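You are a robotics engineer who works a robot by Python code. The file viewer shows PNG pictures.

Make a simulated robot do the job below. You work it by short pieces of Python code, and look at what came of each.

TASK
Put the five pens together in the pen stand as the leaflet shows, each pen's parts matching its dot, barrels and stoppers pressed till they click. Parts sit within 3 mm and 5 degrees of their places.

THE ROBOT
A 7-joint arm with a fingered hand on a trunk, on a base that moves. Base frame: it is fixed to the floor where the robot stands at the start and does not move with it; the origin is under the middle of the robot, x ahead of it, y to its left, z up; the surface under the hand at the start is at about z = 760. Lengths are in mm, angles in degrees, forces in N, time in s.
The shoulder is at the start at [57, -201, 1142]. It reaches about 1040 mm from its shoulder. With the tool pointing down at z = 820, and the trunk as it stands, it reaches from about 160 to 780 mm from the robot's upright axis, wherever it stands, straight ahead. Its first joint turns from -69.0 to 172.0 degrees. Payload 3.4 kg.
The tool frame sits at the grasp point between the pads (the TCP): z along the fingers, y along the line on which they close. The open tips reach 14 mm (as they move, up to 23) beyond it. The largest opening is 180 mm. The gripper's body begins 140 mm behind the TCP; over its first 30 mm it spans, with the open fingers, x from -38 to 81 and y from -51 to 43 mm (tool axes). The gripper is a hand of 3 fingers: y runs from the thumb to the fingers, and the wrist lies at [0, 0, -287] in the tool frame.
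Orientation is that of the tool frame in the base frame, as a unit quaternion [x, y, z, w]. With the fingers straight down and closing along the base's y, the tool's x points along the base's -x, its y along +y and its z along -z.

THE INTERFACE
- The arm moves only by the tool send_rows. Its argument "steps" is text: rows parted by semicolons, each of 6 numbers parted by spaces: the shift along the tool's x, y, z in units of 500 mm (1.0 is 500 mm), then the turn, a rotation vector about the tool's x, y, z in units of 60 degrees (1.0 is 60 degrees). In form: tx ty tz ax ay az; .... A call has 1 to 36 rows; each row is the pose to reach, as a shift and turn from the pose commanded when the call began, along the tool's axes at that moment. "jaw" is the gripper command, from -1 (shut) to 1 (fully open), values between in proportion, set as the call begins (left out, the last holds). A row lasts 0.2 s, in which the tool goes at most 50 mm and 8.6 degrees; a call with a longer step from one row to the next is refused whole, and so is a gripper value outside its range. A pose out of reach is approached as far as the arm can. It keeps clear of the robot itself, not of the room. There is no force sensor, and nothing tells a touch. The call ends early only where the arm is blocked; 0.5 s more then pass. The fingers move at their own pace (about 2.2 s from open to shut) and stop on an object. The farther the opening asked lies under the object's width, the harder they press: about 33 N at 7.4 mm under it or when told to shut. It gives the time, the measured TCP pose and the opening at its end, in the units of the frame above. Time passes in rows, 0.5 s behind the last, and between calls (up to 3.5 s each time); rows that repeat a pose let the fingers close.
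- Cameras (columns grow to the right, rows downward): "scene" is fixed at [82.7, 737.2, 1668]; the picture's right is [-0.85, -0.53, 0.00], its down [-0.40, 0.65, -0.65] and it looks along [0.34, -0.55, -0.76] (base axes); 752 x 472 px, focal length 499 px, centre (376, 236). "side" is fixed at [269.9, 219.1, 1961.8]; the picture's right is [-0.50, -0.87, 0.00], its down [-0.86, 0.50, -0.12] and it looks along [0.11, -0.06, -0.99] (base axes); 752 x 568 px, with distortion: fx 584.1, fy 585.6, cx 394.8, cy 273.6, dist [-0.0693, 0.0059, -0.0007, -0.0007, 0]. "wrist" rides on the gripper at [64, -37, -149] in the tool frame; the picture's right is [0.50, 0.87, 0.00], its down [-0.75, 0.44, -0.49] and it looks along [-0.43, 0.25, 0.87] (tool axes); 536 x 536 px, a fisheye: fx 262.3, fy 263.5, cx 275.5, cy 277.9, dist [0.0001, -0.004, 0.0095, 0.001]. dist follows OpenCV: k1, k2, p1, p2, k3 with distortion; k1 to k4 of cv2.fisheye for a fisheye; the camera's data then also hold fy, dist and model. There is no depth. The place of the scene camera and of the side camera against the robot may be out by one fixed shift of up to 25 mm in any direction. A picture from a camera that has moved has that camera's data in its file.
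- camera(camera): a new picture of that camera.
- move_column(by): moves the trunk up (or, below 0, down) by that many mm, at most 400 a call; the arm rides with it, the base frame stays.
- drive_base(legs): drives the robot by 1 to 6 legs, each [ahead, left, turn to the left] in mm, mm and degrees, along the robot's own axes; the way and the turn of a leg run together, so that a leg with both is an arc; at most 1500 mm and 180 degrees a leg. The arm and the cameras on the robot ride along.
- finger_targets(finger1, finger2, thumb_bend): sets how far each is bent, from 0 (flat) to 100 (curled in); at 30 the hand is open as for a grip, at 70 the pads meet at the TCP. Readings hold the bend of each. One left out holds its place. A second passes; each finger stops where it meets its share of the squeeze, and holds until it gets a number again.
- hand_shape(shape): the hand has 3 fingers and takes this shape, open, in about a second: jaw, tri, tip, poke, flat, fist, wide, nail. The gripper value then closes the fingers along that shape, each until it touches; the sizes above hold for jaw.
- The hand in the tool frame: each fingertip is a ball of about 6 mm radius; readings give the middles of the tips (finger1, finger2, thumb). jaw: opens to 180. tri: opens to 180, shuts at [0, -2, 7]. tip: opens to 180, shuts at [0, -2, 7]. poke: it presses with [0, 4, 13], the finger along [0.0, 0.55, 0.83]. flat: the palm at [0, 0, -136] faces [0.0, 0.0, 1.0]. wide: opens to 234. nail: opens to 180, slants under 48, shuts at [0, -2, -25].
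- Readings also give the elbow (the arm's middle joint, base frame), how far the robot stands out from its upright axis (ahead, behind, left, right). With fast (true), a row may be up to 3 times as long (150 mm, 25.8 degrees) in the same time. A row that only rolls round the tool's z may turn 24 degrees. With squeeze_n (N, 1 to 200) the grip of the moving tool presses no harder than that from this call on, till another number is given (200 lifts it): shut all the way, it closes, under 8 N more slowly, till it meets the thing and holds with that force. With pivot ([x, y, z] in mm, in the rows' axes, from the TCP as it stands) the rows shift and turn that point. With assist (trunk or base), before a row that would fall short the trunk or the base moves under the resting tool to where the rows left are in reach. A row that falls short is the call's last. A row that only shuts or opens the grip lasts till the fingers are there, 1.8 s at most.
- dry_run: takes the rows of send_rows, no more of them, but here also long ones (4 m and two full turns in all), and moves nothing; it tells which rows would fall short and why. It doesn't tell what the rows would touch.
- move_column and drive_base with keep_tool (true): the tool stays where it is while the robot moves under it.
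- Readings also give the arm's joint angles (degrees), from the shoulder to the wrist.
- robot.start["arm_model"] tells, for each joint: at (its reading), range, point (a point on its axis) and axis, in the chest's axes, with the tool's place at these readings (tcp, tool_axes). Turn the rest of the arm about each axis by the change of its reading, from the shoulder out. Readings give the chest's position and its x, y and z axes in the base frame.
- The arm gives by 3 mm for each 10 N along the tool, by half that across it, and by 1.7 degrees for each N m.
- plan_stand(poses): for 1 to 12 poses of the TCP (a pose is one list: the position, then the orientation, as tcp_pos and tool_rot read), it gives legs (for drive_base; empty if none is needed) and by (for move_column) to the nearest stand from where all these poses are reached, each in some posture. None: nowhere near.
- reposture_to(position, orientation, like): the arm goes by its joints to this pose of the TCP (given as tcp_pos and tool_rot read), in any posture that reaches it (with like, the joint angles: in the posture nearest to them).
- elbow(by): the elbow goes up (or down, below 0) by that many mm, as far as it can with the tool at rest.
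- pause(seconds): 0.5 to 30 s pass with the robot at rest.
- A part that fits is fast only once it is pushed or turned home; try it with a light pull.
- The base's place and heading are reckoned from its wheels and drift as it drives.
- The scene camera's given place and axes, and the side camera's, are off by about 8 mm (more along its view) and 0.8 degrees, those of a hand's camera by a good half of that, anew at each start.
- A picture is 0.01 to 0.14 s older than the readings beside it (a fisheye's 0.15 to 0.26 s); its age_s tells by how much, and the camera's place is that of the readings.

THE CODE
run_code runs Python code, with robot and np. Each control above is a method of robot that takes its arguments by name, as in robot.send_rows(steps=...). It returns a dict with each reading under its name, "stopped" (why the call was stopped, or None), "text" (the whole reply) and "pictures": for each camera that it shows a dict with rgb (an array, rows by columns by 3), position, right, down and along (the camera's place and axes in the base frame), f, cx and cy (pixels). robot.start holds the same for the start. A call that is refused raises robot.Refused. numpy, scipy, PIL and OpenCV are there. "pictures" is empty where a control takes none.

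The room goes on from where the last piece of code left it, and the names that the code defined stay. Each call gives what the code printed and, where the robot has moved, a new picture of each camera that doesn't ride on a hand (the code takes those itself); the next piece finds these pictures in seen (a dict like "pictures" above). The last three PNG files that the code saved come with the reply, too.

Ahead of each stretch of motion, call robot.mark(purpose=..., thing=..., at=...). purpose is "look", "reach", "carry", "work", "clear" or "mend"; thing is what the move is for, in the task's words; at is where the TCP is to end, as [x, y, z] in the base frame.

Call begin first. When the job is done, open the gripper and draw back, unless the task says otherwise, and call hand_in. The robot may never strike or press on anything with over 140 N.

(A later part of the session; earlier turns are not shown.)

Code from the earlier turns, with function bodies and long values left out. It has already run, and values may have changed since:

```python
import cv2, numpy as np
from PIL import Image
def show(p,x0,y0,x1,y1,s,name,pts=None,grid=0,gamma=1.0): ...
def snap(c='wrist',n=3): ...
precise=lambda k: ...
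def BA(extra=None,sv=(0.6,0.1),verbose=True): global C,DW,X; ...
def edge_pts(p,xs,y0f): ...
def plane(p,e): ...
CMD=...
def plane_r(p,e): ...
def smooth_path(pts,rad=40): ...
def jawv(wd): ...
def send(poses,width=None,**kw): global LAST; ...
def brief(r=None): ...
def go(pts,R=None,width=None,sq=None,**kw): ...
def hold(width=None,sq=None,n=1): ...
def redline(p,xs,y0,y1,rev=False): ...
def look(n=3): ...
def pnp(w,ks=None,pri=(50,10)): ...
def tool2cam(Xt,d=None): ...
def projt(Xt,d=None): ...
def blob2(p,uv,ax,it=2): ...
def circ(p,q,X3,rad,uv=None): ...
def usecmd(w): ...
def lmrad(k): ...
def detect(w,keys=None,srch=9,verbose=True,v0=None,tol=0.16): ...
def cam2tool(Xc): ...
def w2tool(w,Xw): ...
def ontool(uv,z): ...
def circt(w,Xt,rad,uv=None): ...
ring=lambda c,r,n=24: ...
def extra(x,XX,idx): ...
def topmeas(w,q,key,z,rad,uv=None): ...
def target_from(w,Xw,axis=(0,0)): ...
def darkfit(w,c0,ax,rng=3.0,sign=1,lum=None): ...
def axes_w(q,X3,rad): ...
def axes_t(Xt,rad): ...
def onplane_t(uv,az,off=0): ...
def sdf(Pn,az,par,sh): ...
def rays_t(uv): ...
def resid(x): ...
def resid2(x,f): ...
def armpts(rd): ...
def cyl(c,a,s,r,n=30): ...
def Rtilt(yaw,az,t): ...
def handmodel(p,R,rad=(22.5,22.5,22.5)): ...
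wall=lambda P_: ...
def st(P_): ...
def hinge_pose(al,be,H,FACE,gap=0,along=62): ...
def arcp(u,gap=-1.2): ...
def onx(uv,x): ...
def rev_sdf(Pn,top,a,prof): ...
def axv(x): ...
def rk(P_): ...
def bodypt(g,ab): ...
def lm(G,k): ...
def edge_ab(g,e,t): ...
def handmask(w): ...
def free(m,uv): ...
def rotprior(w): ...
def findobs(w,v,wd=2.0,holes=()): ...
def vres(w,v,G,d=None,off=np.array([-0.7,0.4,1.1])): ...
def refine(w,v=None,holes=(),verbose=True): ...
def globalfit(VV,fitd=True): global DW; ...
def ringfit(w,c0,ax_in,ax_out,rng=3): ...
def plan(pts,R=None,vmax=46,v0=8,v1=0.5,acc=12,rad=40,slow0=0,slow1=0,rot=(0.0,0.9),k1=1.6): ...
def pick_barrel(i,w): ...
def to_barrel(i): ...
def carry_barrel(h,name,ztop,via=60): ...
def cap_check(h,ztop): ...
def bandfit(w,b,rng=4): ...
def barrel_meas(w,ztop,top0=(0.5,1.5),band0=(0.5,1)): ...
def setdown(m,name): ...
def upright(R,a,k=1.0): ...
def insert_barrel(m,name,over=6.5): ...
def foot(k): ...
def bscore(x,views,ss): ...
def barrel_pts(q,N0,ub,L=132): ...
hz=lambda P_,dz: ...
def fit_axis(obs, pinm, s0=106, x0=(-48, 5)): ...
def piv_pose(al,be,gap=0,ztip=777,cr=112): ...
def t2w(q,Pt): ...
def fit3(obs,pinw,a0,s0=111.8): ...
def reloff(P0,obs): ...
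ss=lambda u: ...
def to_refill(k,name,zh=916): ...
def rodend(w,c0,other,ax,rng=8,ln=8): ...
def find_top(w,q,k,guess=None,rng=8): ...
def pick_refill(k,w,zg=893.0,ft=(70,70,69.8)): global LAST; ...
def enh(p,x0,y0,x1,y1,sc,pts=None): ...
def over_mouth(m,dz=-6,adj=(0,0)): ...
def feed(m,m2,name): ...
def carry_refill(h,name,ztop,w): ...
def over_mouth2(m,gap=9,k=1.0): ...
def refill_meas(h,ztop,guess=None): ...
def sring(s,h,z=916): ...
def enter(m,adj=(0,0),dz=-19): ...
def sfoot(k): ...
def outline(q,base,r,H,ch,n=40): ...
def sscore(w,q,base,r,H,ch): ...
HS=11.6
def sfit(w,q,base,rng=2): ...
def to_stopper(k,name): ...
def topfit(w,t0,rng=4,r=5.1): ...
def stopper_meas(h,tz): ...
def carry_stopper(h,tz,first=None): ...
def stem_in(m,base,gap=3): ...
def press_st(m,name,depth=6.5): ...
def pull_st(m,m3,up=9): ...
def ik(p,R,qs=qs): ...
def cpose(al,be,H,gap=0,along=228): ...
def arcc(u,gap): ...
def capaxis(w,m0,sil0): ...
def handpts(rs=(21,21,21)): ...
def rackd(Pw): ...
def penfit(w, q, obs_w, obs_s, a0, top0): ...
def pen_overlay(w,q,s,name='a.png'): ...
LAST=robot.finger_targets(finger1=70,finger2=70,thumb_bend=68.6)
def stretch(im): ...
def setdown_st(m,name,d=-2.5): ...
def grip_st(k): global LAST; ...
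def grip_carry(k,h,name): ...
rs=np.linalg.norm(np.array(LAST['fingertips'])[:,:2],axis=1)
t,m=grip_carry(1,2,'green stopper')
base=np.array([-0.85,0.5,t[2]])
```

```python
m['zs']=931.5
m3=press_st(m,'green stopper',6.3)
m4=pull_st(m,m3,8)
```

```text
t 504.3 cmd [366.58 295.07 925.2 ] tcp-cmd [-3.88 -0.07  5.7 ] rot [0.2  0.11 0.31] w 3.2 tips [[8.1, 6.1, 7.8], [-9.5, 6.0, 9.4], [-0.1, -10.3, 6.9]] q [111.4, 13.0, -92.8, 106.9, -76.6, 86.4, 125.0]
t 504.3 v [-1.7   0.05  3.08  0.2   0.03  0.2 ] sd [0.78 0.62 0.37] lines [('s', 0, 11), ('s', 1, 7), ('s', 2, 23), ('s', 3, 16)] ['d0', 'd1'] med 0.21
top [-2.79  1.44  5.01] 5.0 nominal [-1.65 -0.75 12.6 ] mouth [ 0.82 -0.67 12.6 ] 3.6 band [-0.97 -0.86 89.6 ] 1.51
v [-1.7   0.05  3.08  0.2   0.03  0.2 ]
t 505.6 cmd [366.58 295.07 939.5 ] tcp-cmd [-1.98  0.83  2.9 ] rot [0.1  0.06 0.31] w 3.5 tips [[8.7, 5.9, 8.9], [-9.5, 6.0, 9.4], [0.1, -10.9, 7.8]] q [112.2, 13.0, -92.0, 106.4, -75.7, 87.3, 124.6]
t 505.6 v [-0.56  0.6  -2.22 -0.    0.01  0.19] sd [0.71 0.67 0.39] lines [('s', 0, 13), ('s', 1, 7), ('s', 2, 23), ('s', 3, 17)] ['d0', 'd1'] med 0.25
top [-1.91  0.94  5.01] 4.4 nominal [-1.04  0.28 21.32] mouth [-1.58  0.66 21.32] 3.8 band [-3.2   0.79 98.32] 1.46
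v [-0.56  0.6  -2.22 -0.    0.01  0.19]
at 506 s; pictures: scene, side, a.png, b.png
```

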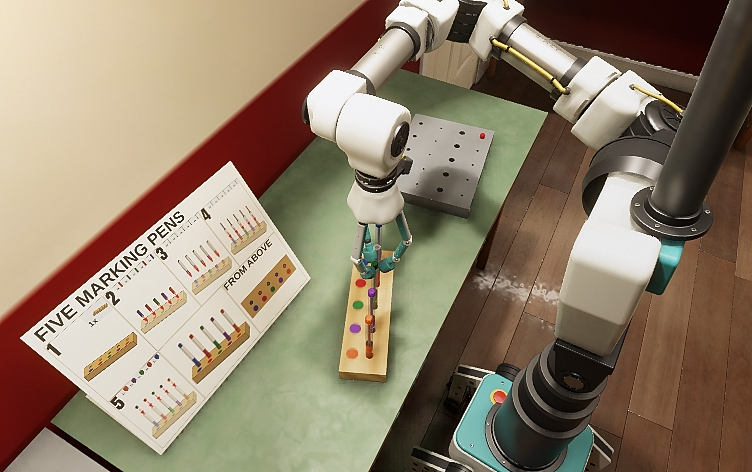

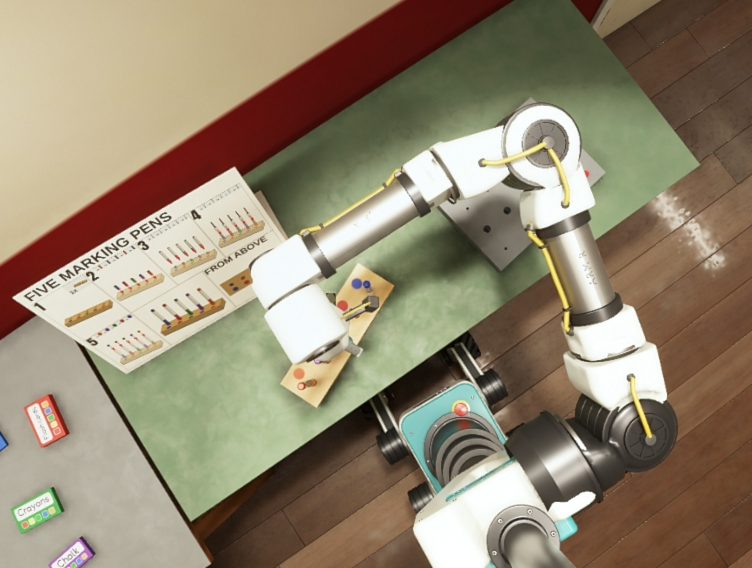

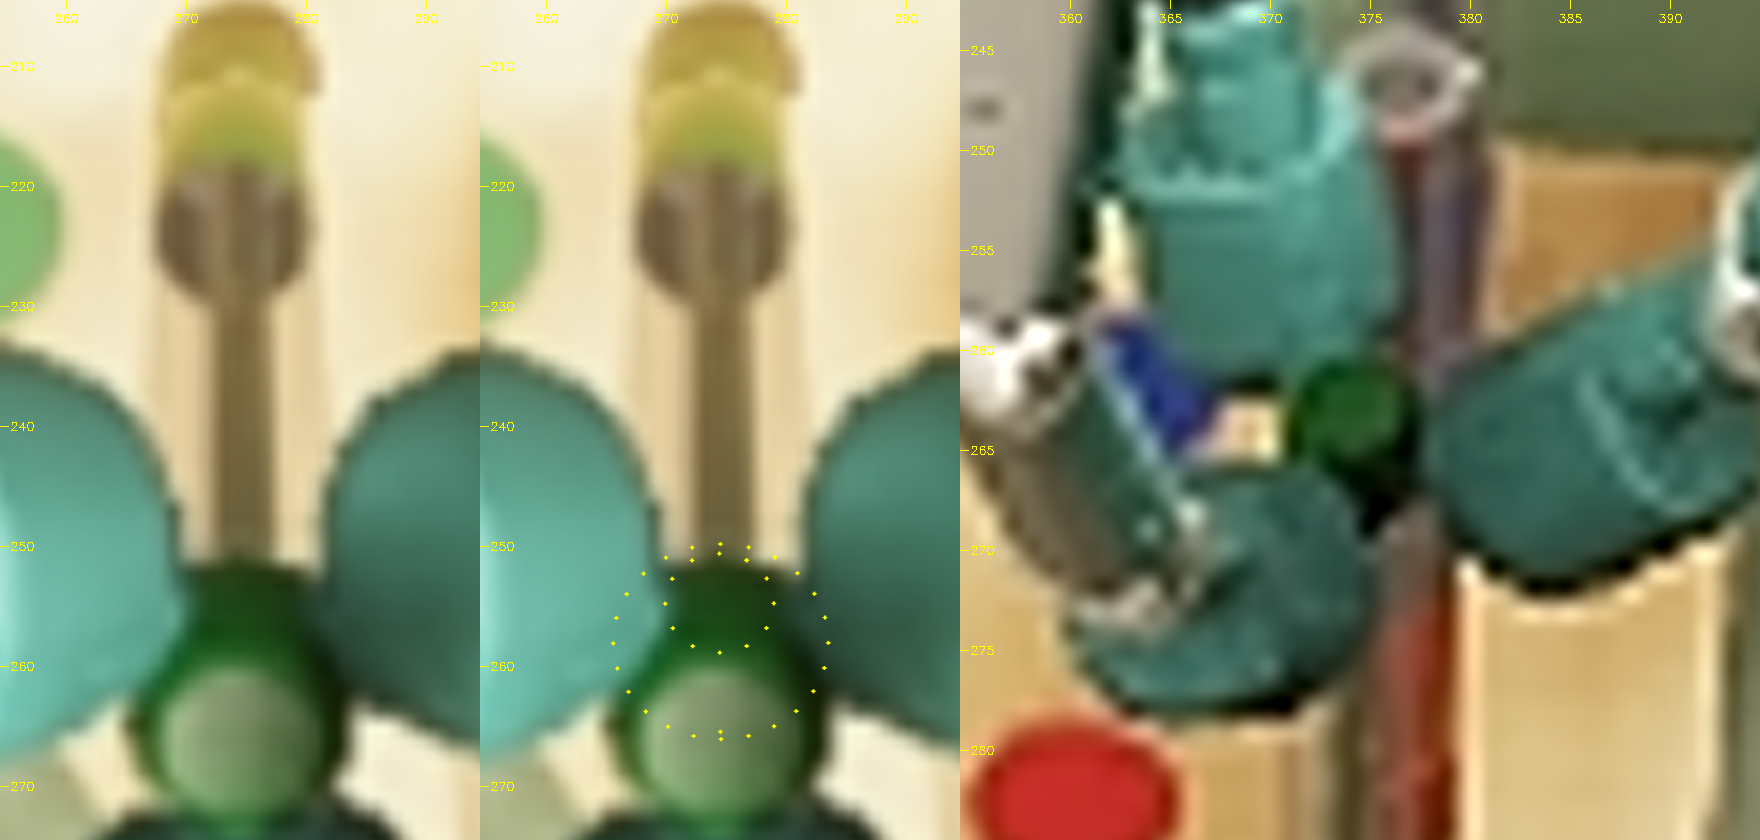

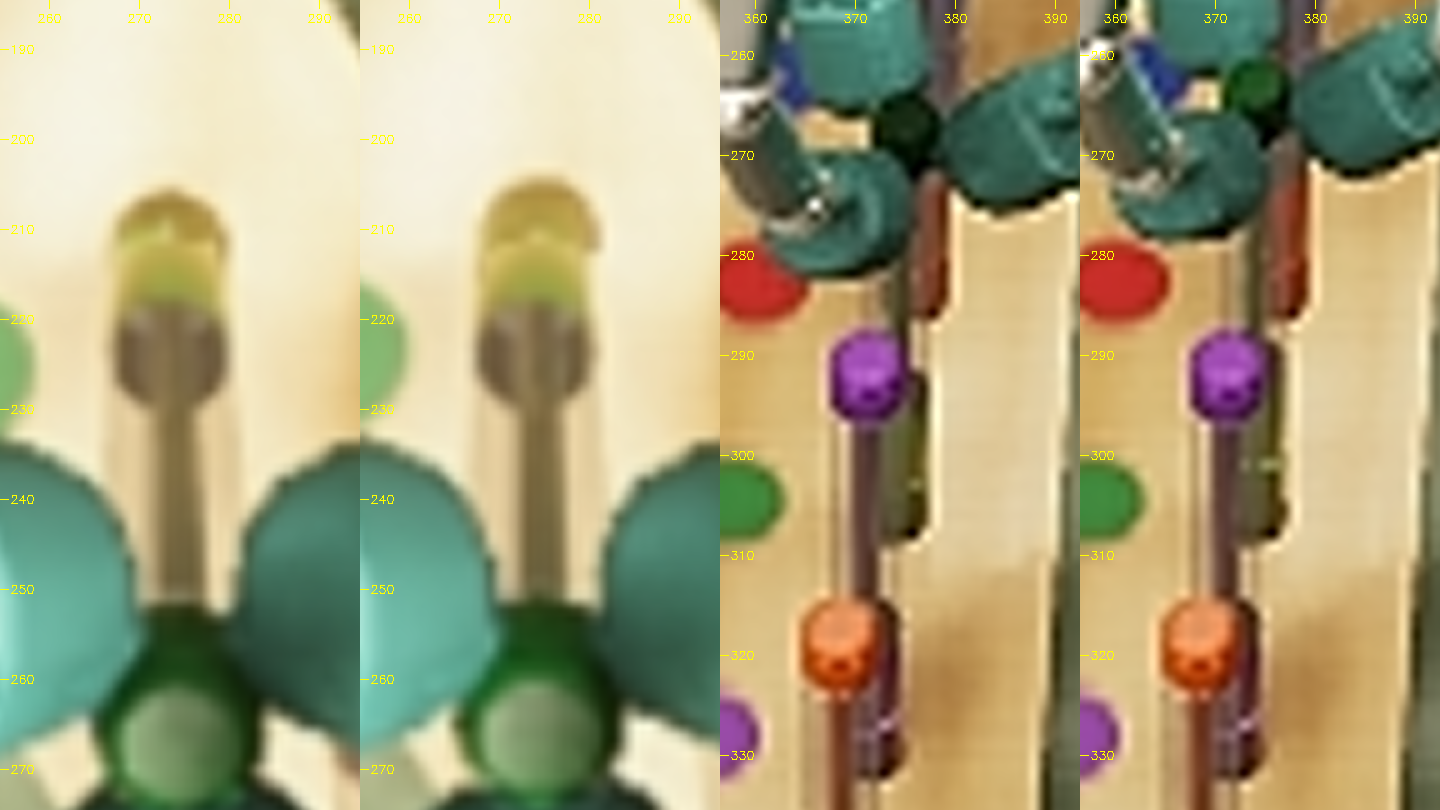

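```python
setdown_st(m,'green pen',-3.5)
rs=np.linalg.norm(np.array(LAST['fingertips'])[:,:2],axis=1); print(rs); assert rs.min()>16
w,t=to_stopper(0,'red stopper')
```

```text
t 506.6 cmd [366.58 295.07 928.  ] tcp-cmd [-2.28  0.43  3.3 ] rot [0.1  0.06 0.31] w 3.5 tips [[8.7, 5.9, 8.9], [-9.5, 6.0, 9.4], [0.1, -10.9, 7.8]] q [111.5, 13.0, -92.7, 106.7, -76.6, 86.6, 124.9]
t 507.8 cmd [366.58 295.07 929.5 ] tcp-cmd [-3.68 -1.07  1.3 ] rot [0.1  0.06 0.31] w 26.3 tips [[18.1, 11.2, 8.8], [-17.3, 11.4, 7.8], [0.2, -21.6, 8.1]] q [111.5, 12.9, -92.7, 106.8, -76.6, 86.6, 125.0]
[21.28 20.72 21.6 ]
t 512.0 cmd [ 403.08 -292.07  828.  ] tcp-cmd [-1.08 -0.43  1.4 ] rot [0.1  0.06 0.31] w 25.5 tips [[18.0, 9.1, 8.2], [-17.5, 9.6, 8.5], [0.6, -20.4, 8.2]] q [96.3, 93.0, -91.3, 103.9, -90.8, 87.7, 42.8]
t 512.0 v [-1.24 -0.38  1.42  0.    0.05  0.33] sd [0.4  0.23 0.4 ] lines [('r', 0, 36), ('r', 1, 13), ('r', 2, 29), ('r', 3, 6)] ['rh1'] med 0.22
stopper [ 0.08 -0.11  0.  ] 8.7 [[-1.35 -0.04 36.34]]
t 513.4 cmd [ 404.   -291.05  809.  ] tcp-cmd [-0.1  -0.85  2.2 ] rot [0.1  0.06 0.31] w 25.5 tips [[18.0, 9.1, 8.2], [-17.5, 9.6, 8.5], [0.6, -20.4, 8.2]] q [94.6, 92.5, -92.4, 103.6, -91.4, 84.9, 43.0]
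t 513.4 v [-0.47 -0.32  1.01 -0.04  0.07  0.34] sd [0.38 0.36 0.43] lines [('r', 0, 32), ('r', 2, 31), ('r', 3, 7)] ['rh1'] med 0.2
stopper [0.17 0.01 0.  ] 8.7 [ 0.17  0.86 16.87]
at 513 s; pictures: scene, side, a.png
```

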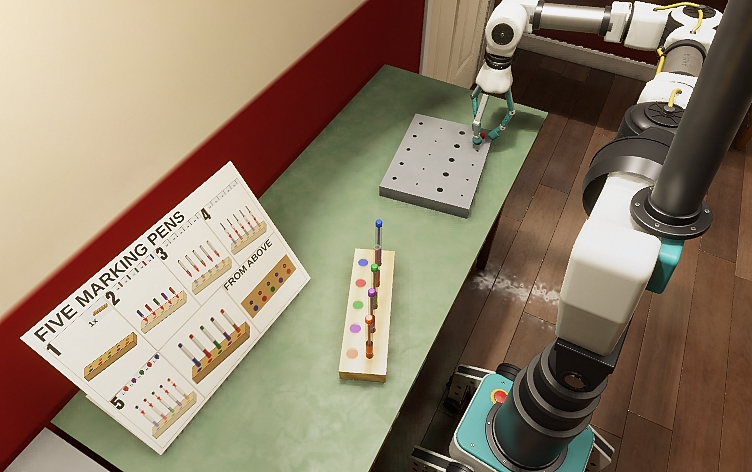

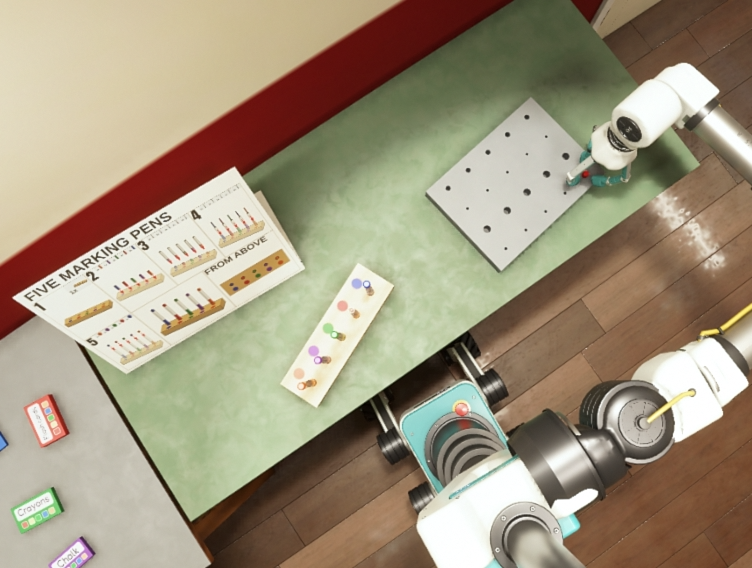

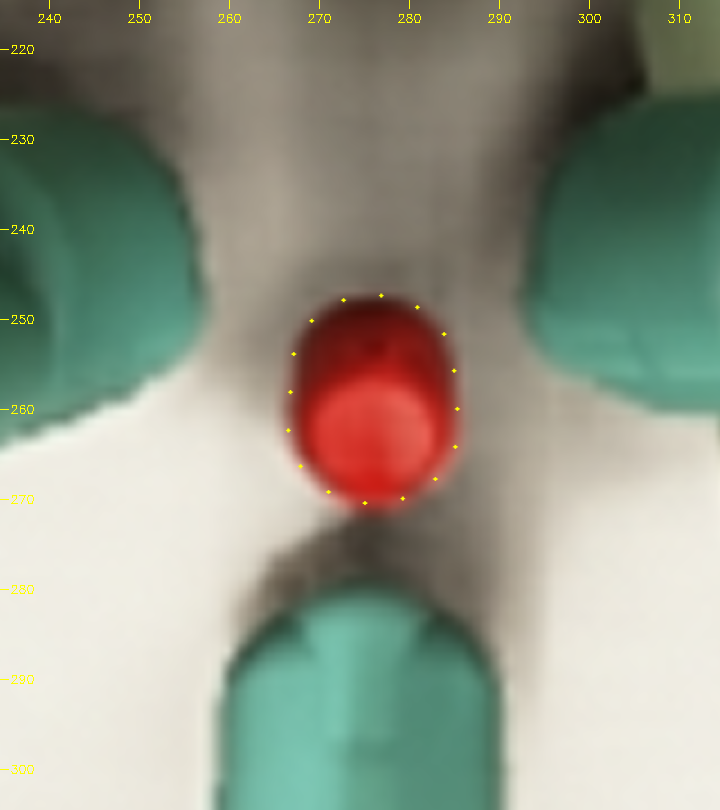

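```python
t,m=grip_carry(0,1,'red stopper')
```

```text
t 514.8 cmd [ 404.   -291.05  809.  ] tcp-cmd [-0.2  -0.75  2.1 ] rot [0.1  0.06 0.31] w 4.7 tips [[9.6, 6.4, 9.0], [-8.9, 6.5, 9.0], [-0.6, -10.9, 7.6]] q [94.6, 92.5, -92.4, 103.6, -91.4, 84.9, 43.0]
[67.0, 68.0, 68.0]
t 514.8 v [-0.79  0.25  0.58 -0.02  0.09  0.35] sd [0.37 0.35 0.43] lines [('r', 0, 34), ('r', 2, 30), ('r', 3, 10)] ['rh1'] med 0.21
base [ 0.58  0.34 16.46] top [-0.14  0.92  4.86] 1.9
[11.54 11.02 10.92]
t 520.1 cmd [390.85 249.84 958.46] tcp-cmd [-3.25 -0.44  1.94] rot [0.1  0.06 0.31] w 4.3 tips [[8.8, 6.3, 9.9], [-9.1, 5.5, 9.0], [-0.6, -10.9, 7.6]] q [108.4, 19.9, -85.1, 107.5, -77.7, 95.2, 120.4]
t 520.1 v [-1.56  1.71  1.07 -0.11 -0.06  0.21] sd [0.75 0.54 0.22] lines [('s', 0, 14), ('s', 1, 10), ('s', 2, 20), ('s', 3, 13), ('r', 1, 15)] ['d0', 'd4'] med 0.25
top [-1.48 -1.98  4.86] 2.8 nominal [-0.08 -0.95 43.43] mouth [-0.2  -0.04 43.43] 10.2 band [ -0.13  -0.76 120.43] 1.29
at 520 s; pictures: scene, side, b.png, a.png
```

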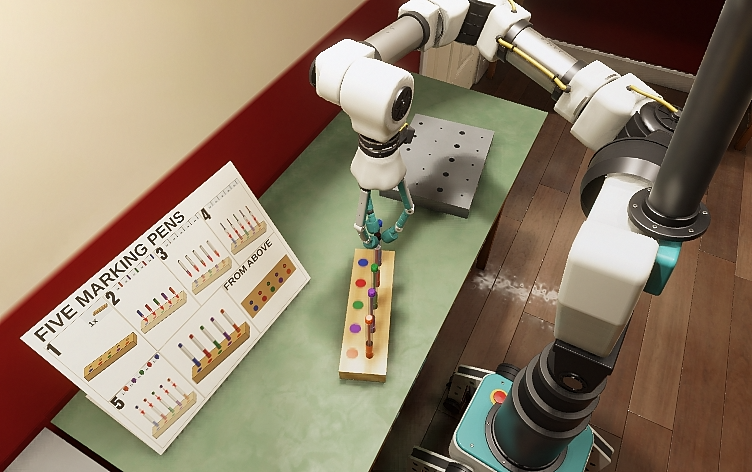

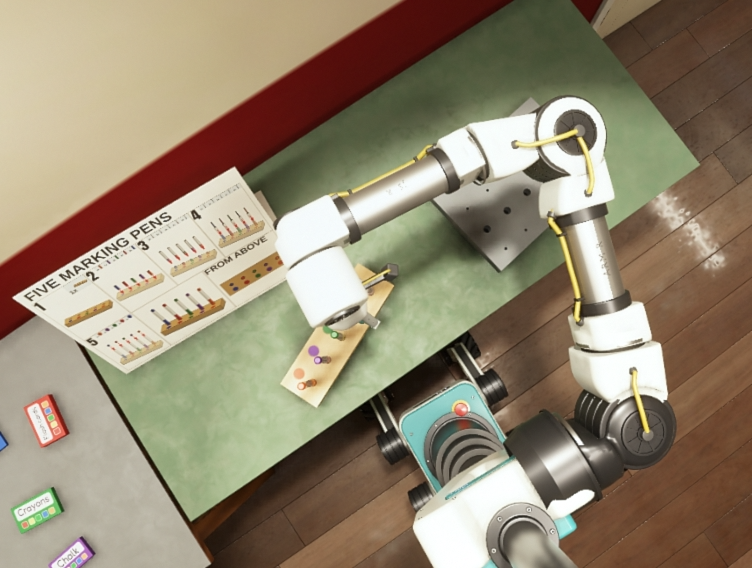

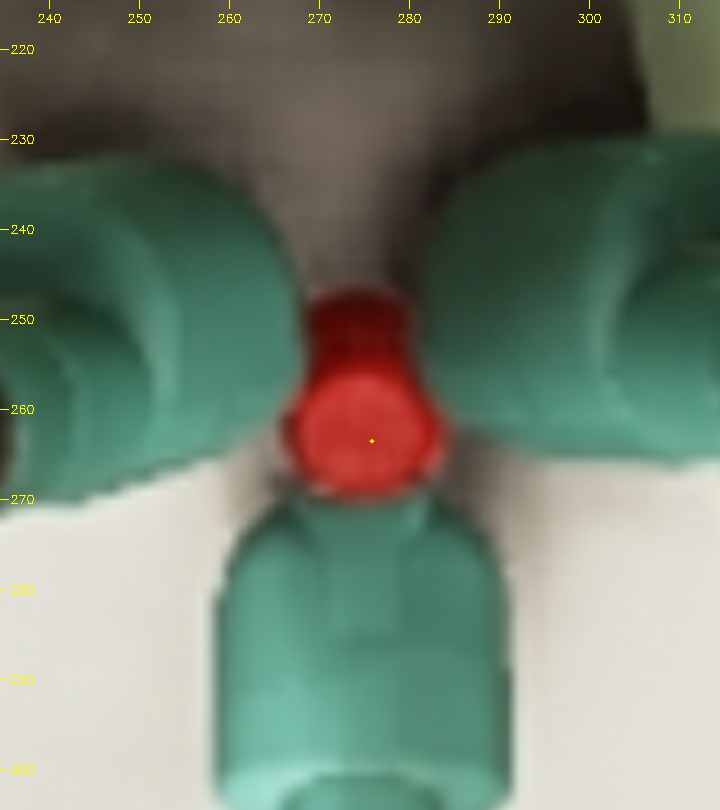

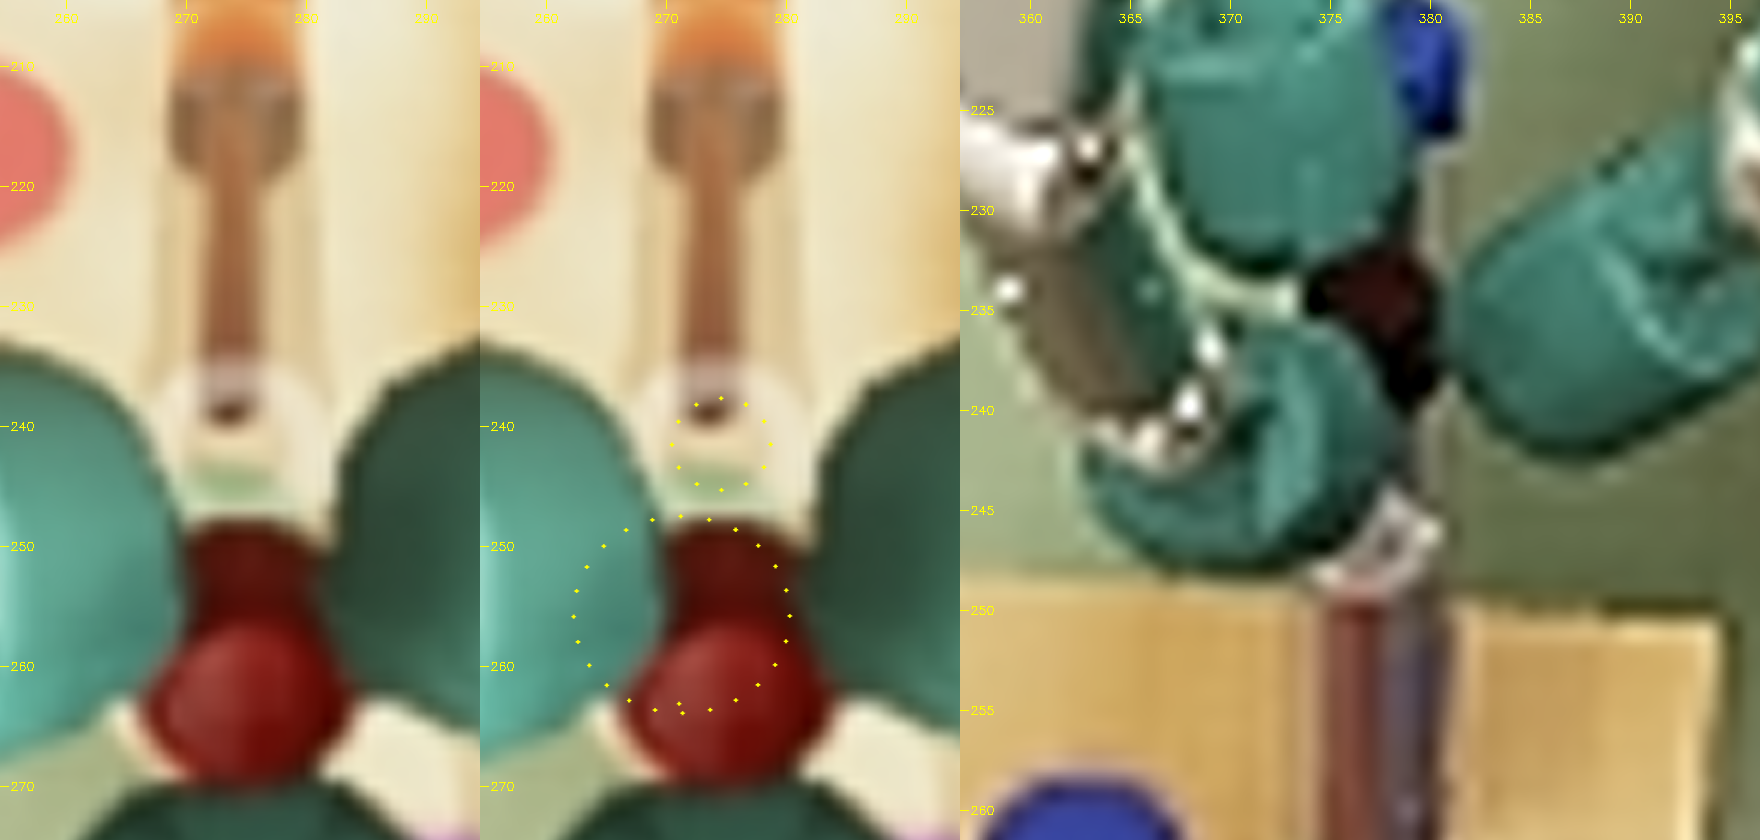

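```python
base=np.array([0.0,0.1,t[2]]); m['mouth']=np.array([-0.3,-0.2,m['mt'][2]]); m['top']=np.array([0,0.2,t[2]-HS]); m2=stem_in(m,base,gap=2.6)
```

```text
shift [ 0.41  0.1  -0.  ] seat 931.7634606753488
t 521.6 cmd [391.27 249.93 934.36] tcp-cmd [-2.47 -1.63  2.24] rot [0.1  0.06 0.31] w 4.1 tips [[8.8, 6.3, 9.9], [-9.1, 5.5, 9.0], [-0.6, -10.9, 7.6]] q [106.5, 20.0, -86.5, 108.4, -80.0, 93.6, 120.7]
t 521.6 v [-0.78  0.99  0.78  0.07  0.05  0.23] sd [0.69 0.69 0.53] lines [('s', 0, 14), ('s', 1, 12), ('s', 2, 21), ('s', 3, 14)] ['d0'] med 0.23
top [-1.71 -2.27  4.86] 2.1 nominal [ 0.33 -0.22 19.28] mouth [ 1.14 -0.87 19.28] 5.4 band [ 0.4  -0.27 96.28] 1.36
at 522 s; pictures: scene, side, a.png
```

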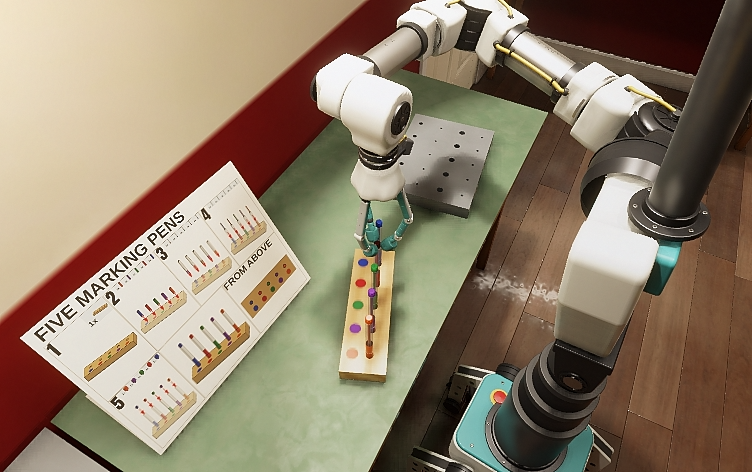

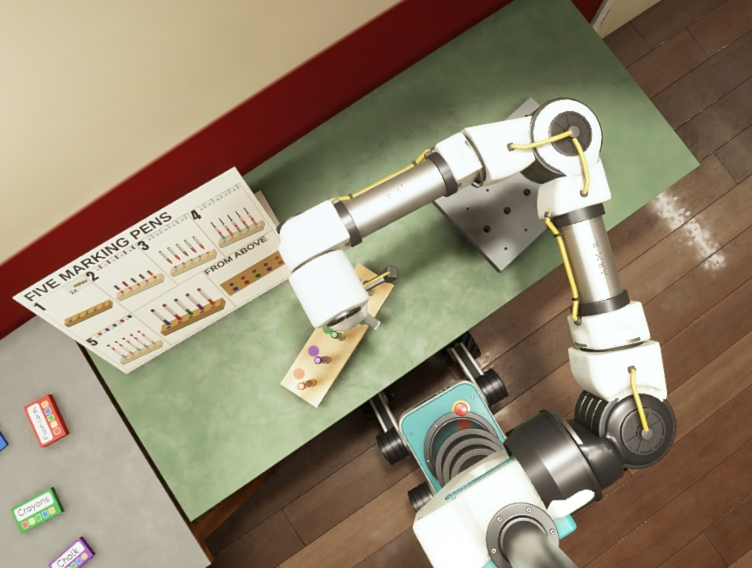

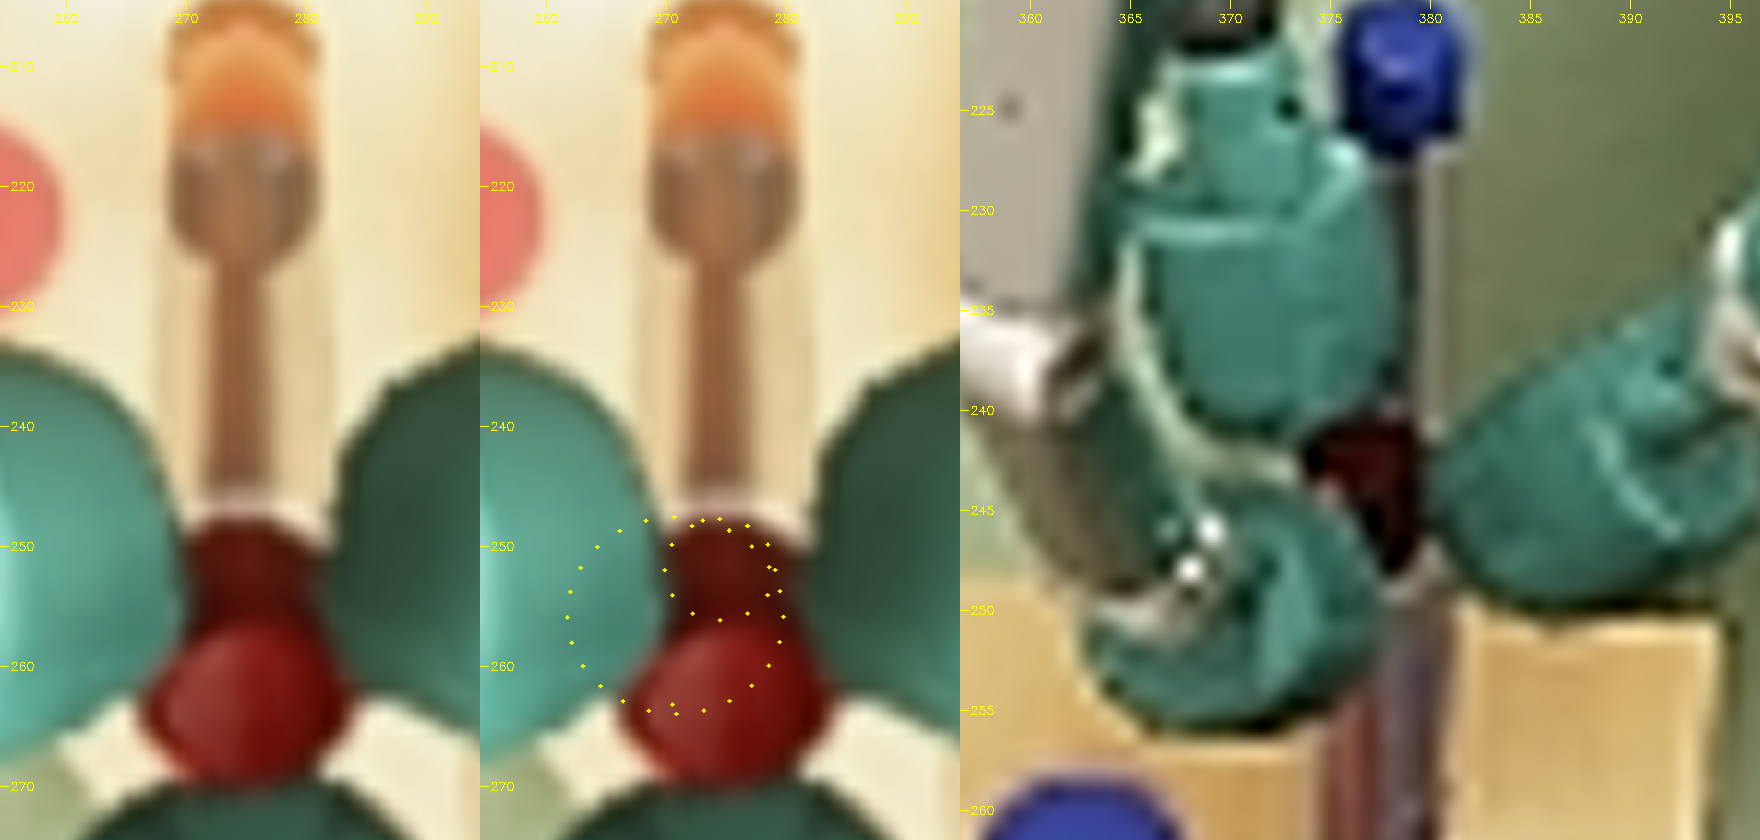

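```python
m['zs']=931.4
m3=press_st(m,'red stopper',6.3)
m4=pull_st(m,m3,8)
```

```text
t 522.8 cmd [391.27 249.93 925.1 ] tcp-cmd [-1.97  0.47  6.2 ] rot [0.26 0.01 0.31] w 4.0 tips [[8.8, 5.9, 8.4], [-8.8, 4.3, 7.7], [-0.6, -10.9, 7.6]] q [106.0, 20.0, -86.8, 108.3, -80.6, 93.2, 120.7]
t 522.8 v [-1.12  0.45  4.02  0.34 -0.06  0.27] sd [0.75 0.99 0.76] lines [('s', 0, 14), ('s', 1, 13), ('s', 2, 21), ('s', 3, 13)] ['d0'] med 0.23
top [-3.61 -2.49  4.86] 2.0 nominal [ 0.49 -0.42 13.63] mouth [ 2.55 -1.24 13.63] 3.4 band [ 1.12 -0.66 90.63] 1.31
v [-1.12  0.45  4.02  0.34 -0.06  0.27]
t 524.2 cmd [391.27 249.93 939.4 ] tcp-cmd [-2.47 -0.83  1.1 ] rot [0.04 0.16 0.31] w 4.3 tips [[8.8, 5.9, 8.4], [-8.4, 5.3, 8.9], [-0.6, -10.9, 7.6]] q [106.7, 20.1, -86.2, 108.2, -79.6, 94.0, 120.6]
t 524.2 v [-0.94  0.3  -1.97  0.03  0.06  0.26] sd [0.75 0.65 0.54] lines [('s', 0, 14), ('s', 1, 13), ('s', 2, 21), ('s', 3, 14)] ['d0'] med 0.21
top [-0.5   0.82  4.86] 2.1 nominal [-0.47 -0.01 21.52] mouth [-0.37  0.18 21.52] 3.7 band [-2.3   0.68 98.52] 1.24
v [-0.94  0.3  -1.97  0.03  0.06  0.26]
at 524 s; pictures: scene, side, a.png, b.png
```

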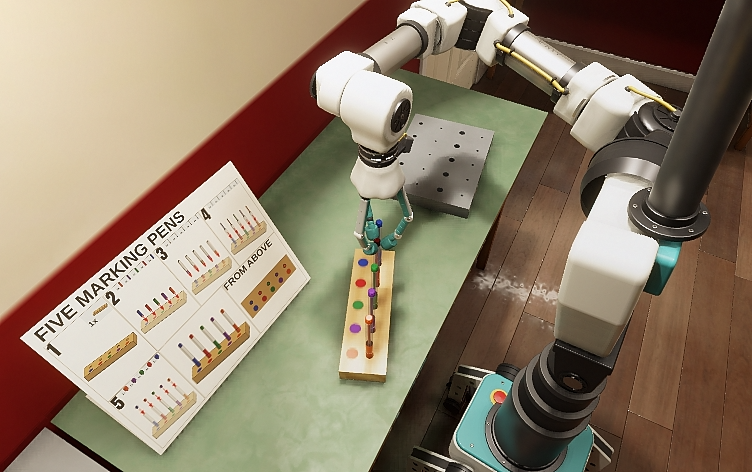

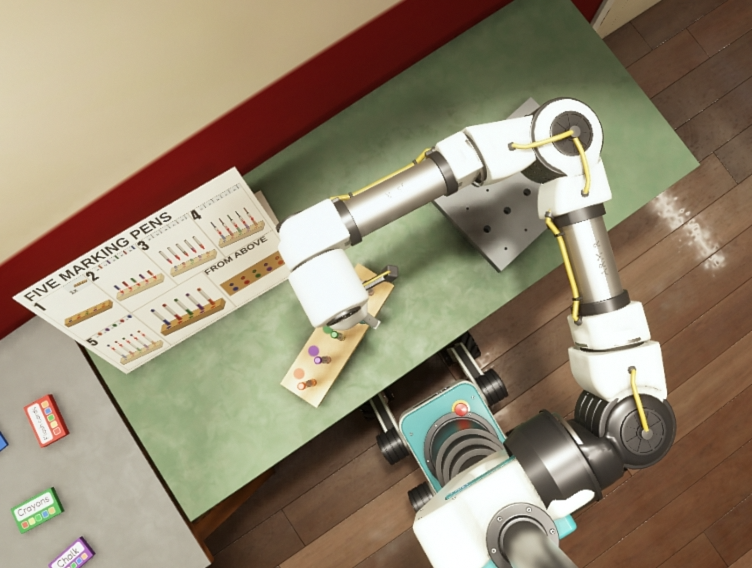

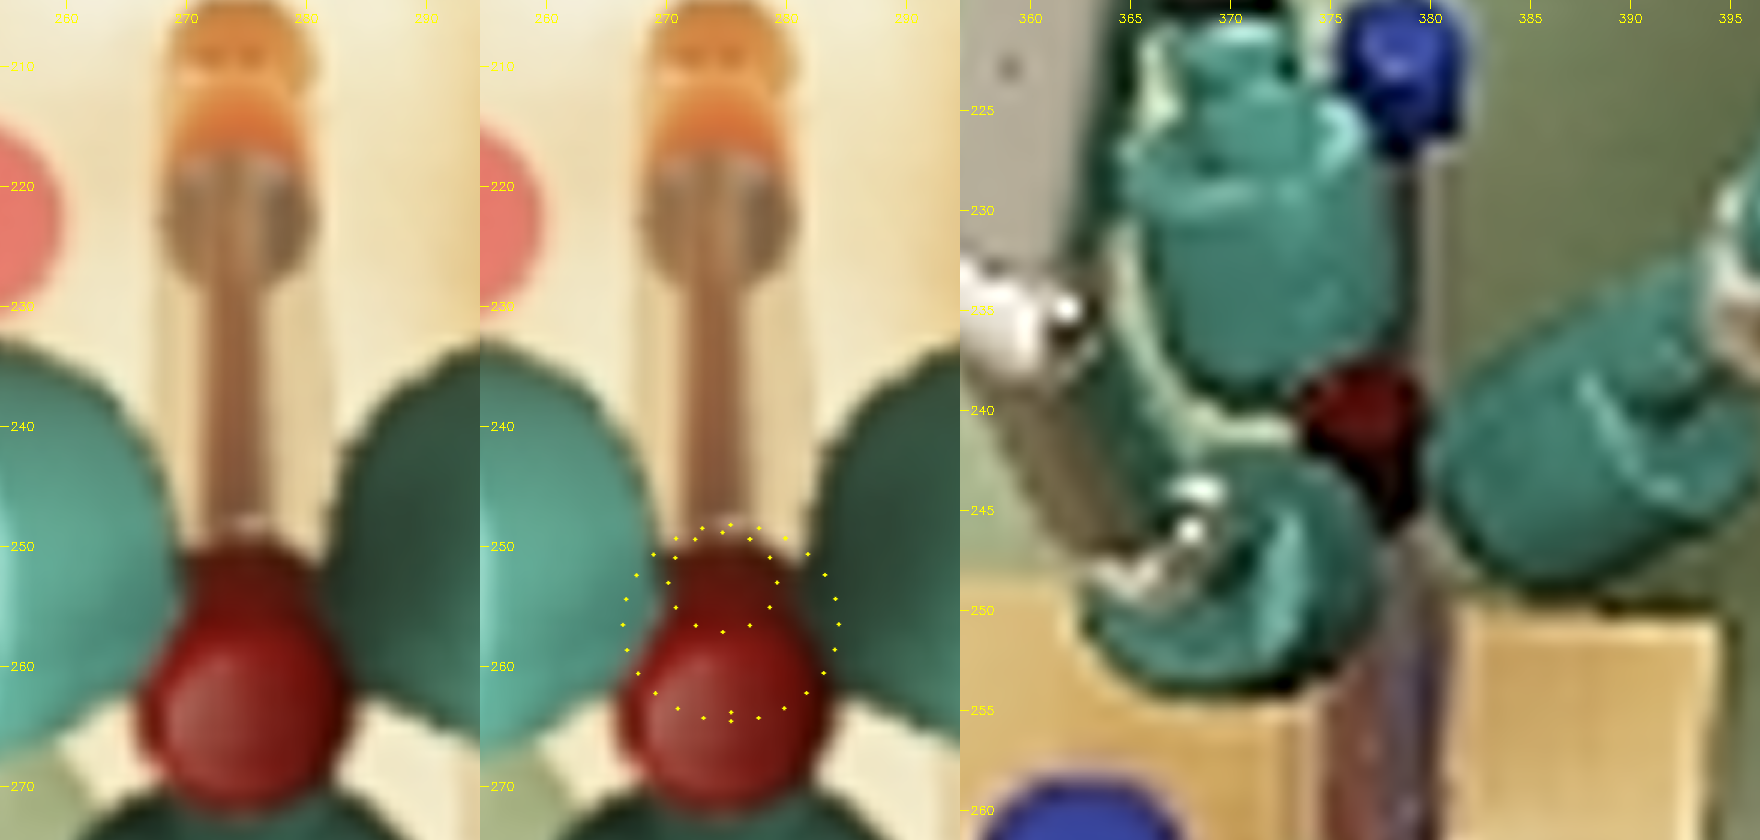

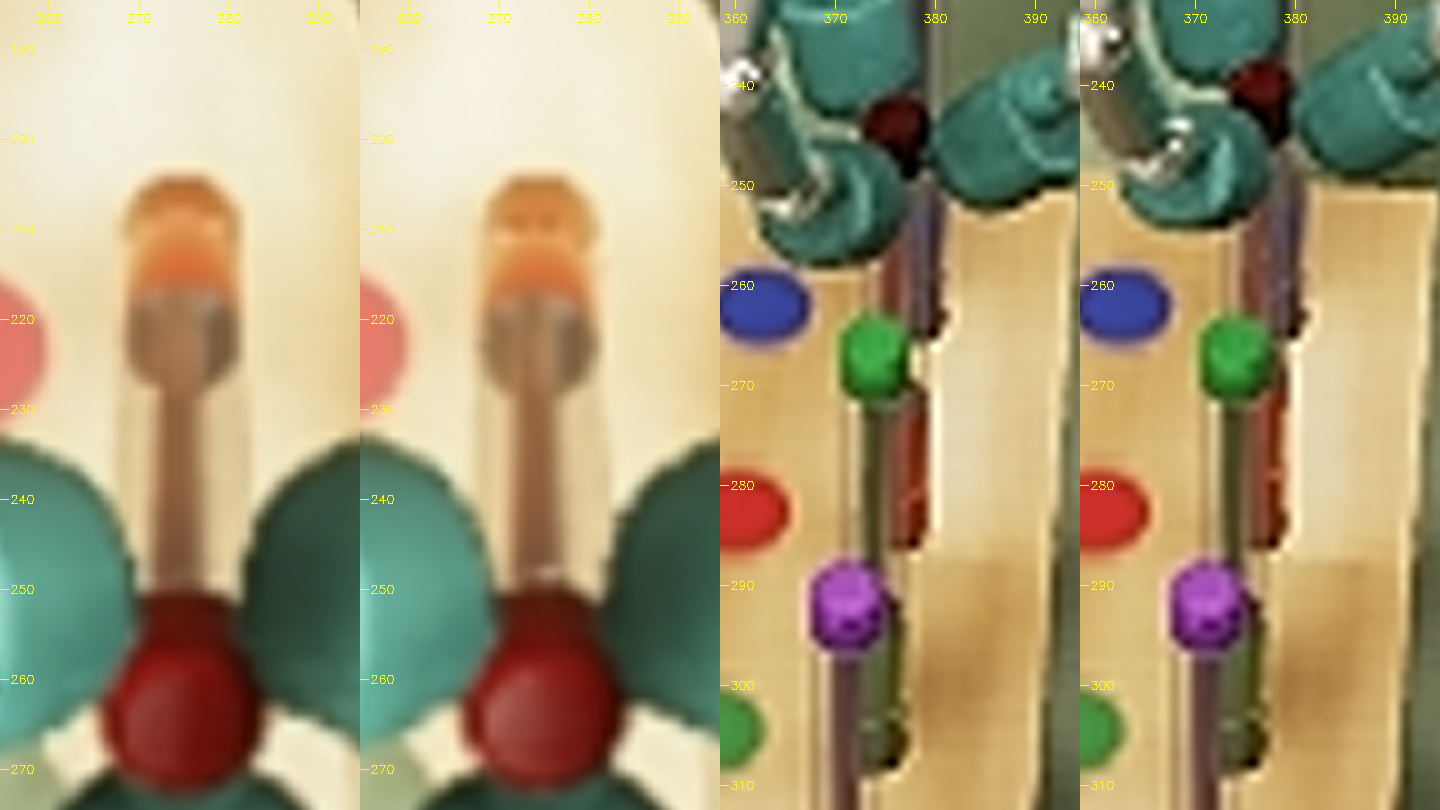

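```python
setdown_st(m,'red pen',-2.8)
rs=np.linalg.norm(np.array(LAST['fingertips'])[:,:2],axis=1); print(rs); assert rs.min()>16
c=CMD['p'].copy(); e=np.array([455,120,1015.])
robot.mark(purpose='clear',thing='the pens',at=e.tolist())
P=plan([[c[0],c[1],1000],e],rad=35,vmax=30,acc=8,v0=7)
k=next(i for i,(p_,_) in enumerate(P) if p_[2]>965)
send(P[:k+1]); send(P[k+1:]+[P[-1]]*2,width=120); brief()
w=look(8); usecmd(w); q=refine(w); s=snap('scene',10); sd=snap('side',10)
Image.fromarray(w['rgb']).resize((1072,1072),Image.BICUBIC).save('a.png')
Image.fromarray(np.hstack([show(s,325,205,415,385,6,None,None,10),show(sd,270,245,410,425,6,None,None,10)])).save('b.png')
```

```text
t 525.1 cmd [391.27 249.93 928.6 ] tcp-cmd [-3.37  0.07  3.6 ] rot [0.1  0.06 0.31] w 4.2 tips [[8.8, 5.9, 8.4], [-8.4, 5.3, 8.9], [-0.6, -10.9, 7.6]] q [106.0, 20.1, -86.7, 108.6, -80.4, 93.3, 120.8]
t 526.3 cmd [391.27 249.93 930.1 ] tcp-cmd [-3.07 -0.03  1.1 ] rot [0.04 0.16 0.31] w 27.2 tips [[17.3, 10.6, 7.5], [-18.1, 11.6, 8.3], [0.1, -20.5, 7.5]] q [106.0, 20.0, -86.8, 108.6, -80.5, 93.3, 120.9]
[20.29 21.5  20.5 ]
t 529.6 cmd [ 455.  120. 1015.] tcp-cmd [-1.4 -0.6  0.5] rot [0.04 0.16 0.31] w 117.8 tips [[58.0, 33.0, 7.3], [-57.7, 32.3, 6.9], [-0.1, -67.0, 7.3]] q [111.5, 37.6, -81.8, 104.3, -75.0, 103.3, 101.1]
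t 529.6 v [-1.26  1.46  0.42 -0.01  0.09  0.2 ] sd [0.84 0.64 0.26] lines [('s', 0, 14), ('s', 2, 11), ('s', 3, 8), ('r', 1, 36), ('r', 2, 11), ('r', 3, 17)] ['d0', 'd1', 'rh3', 'rh4'] med 0.22
at 530 s; pictures: scene, side, a.png, b.png
```

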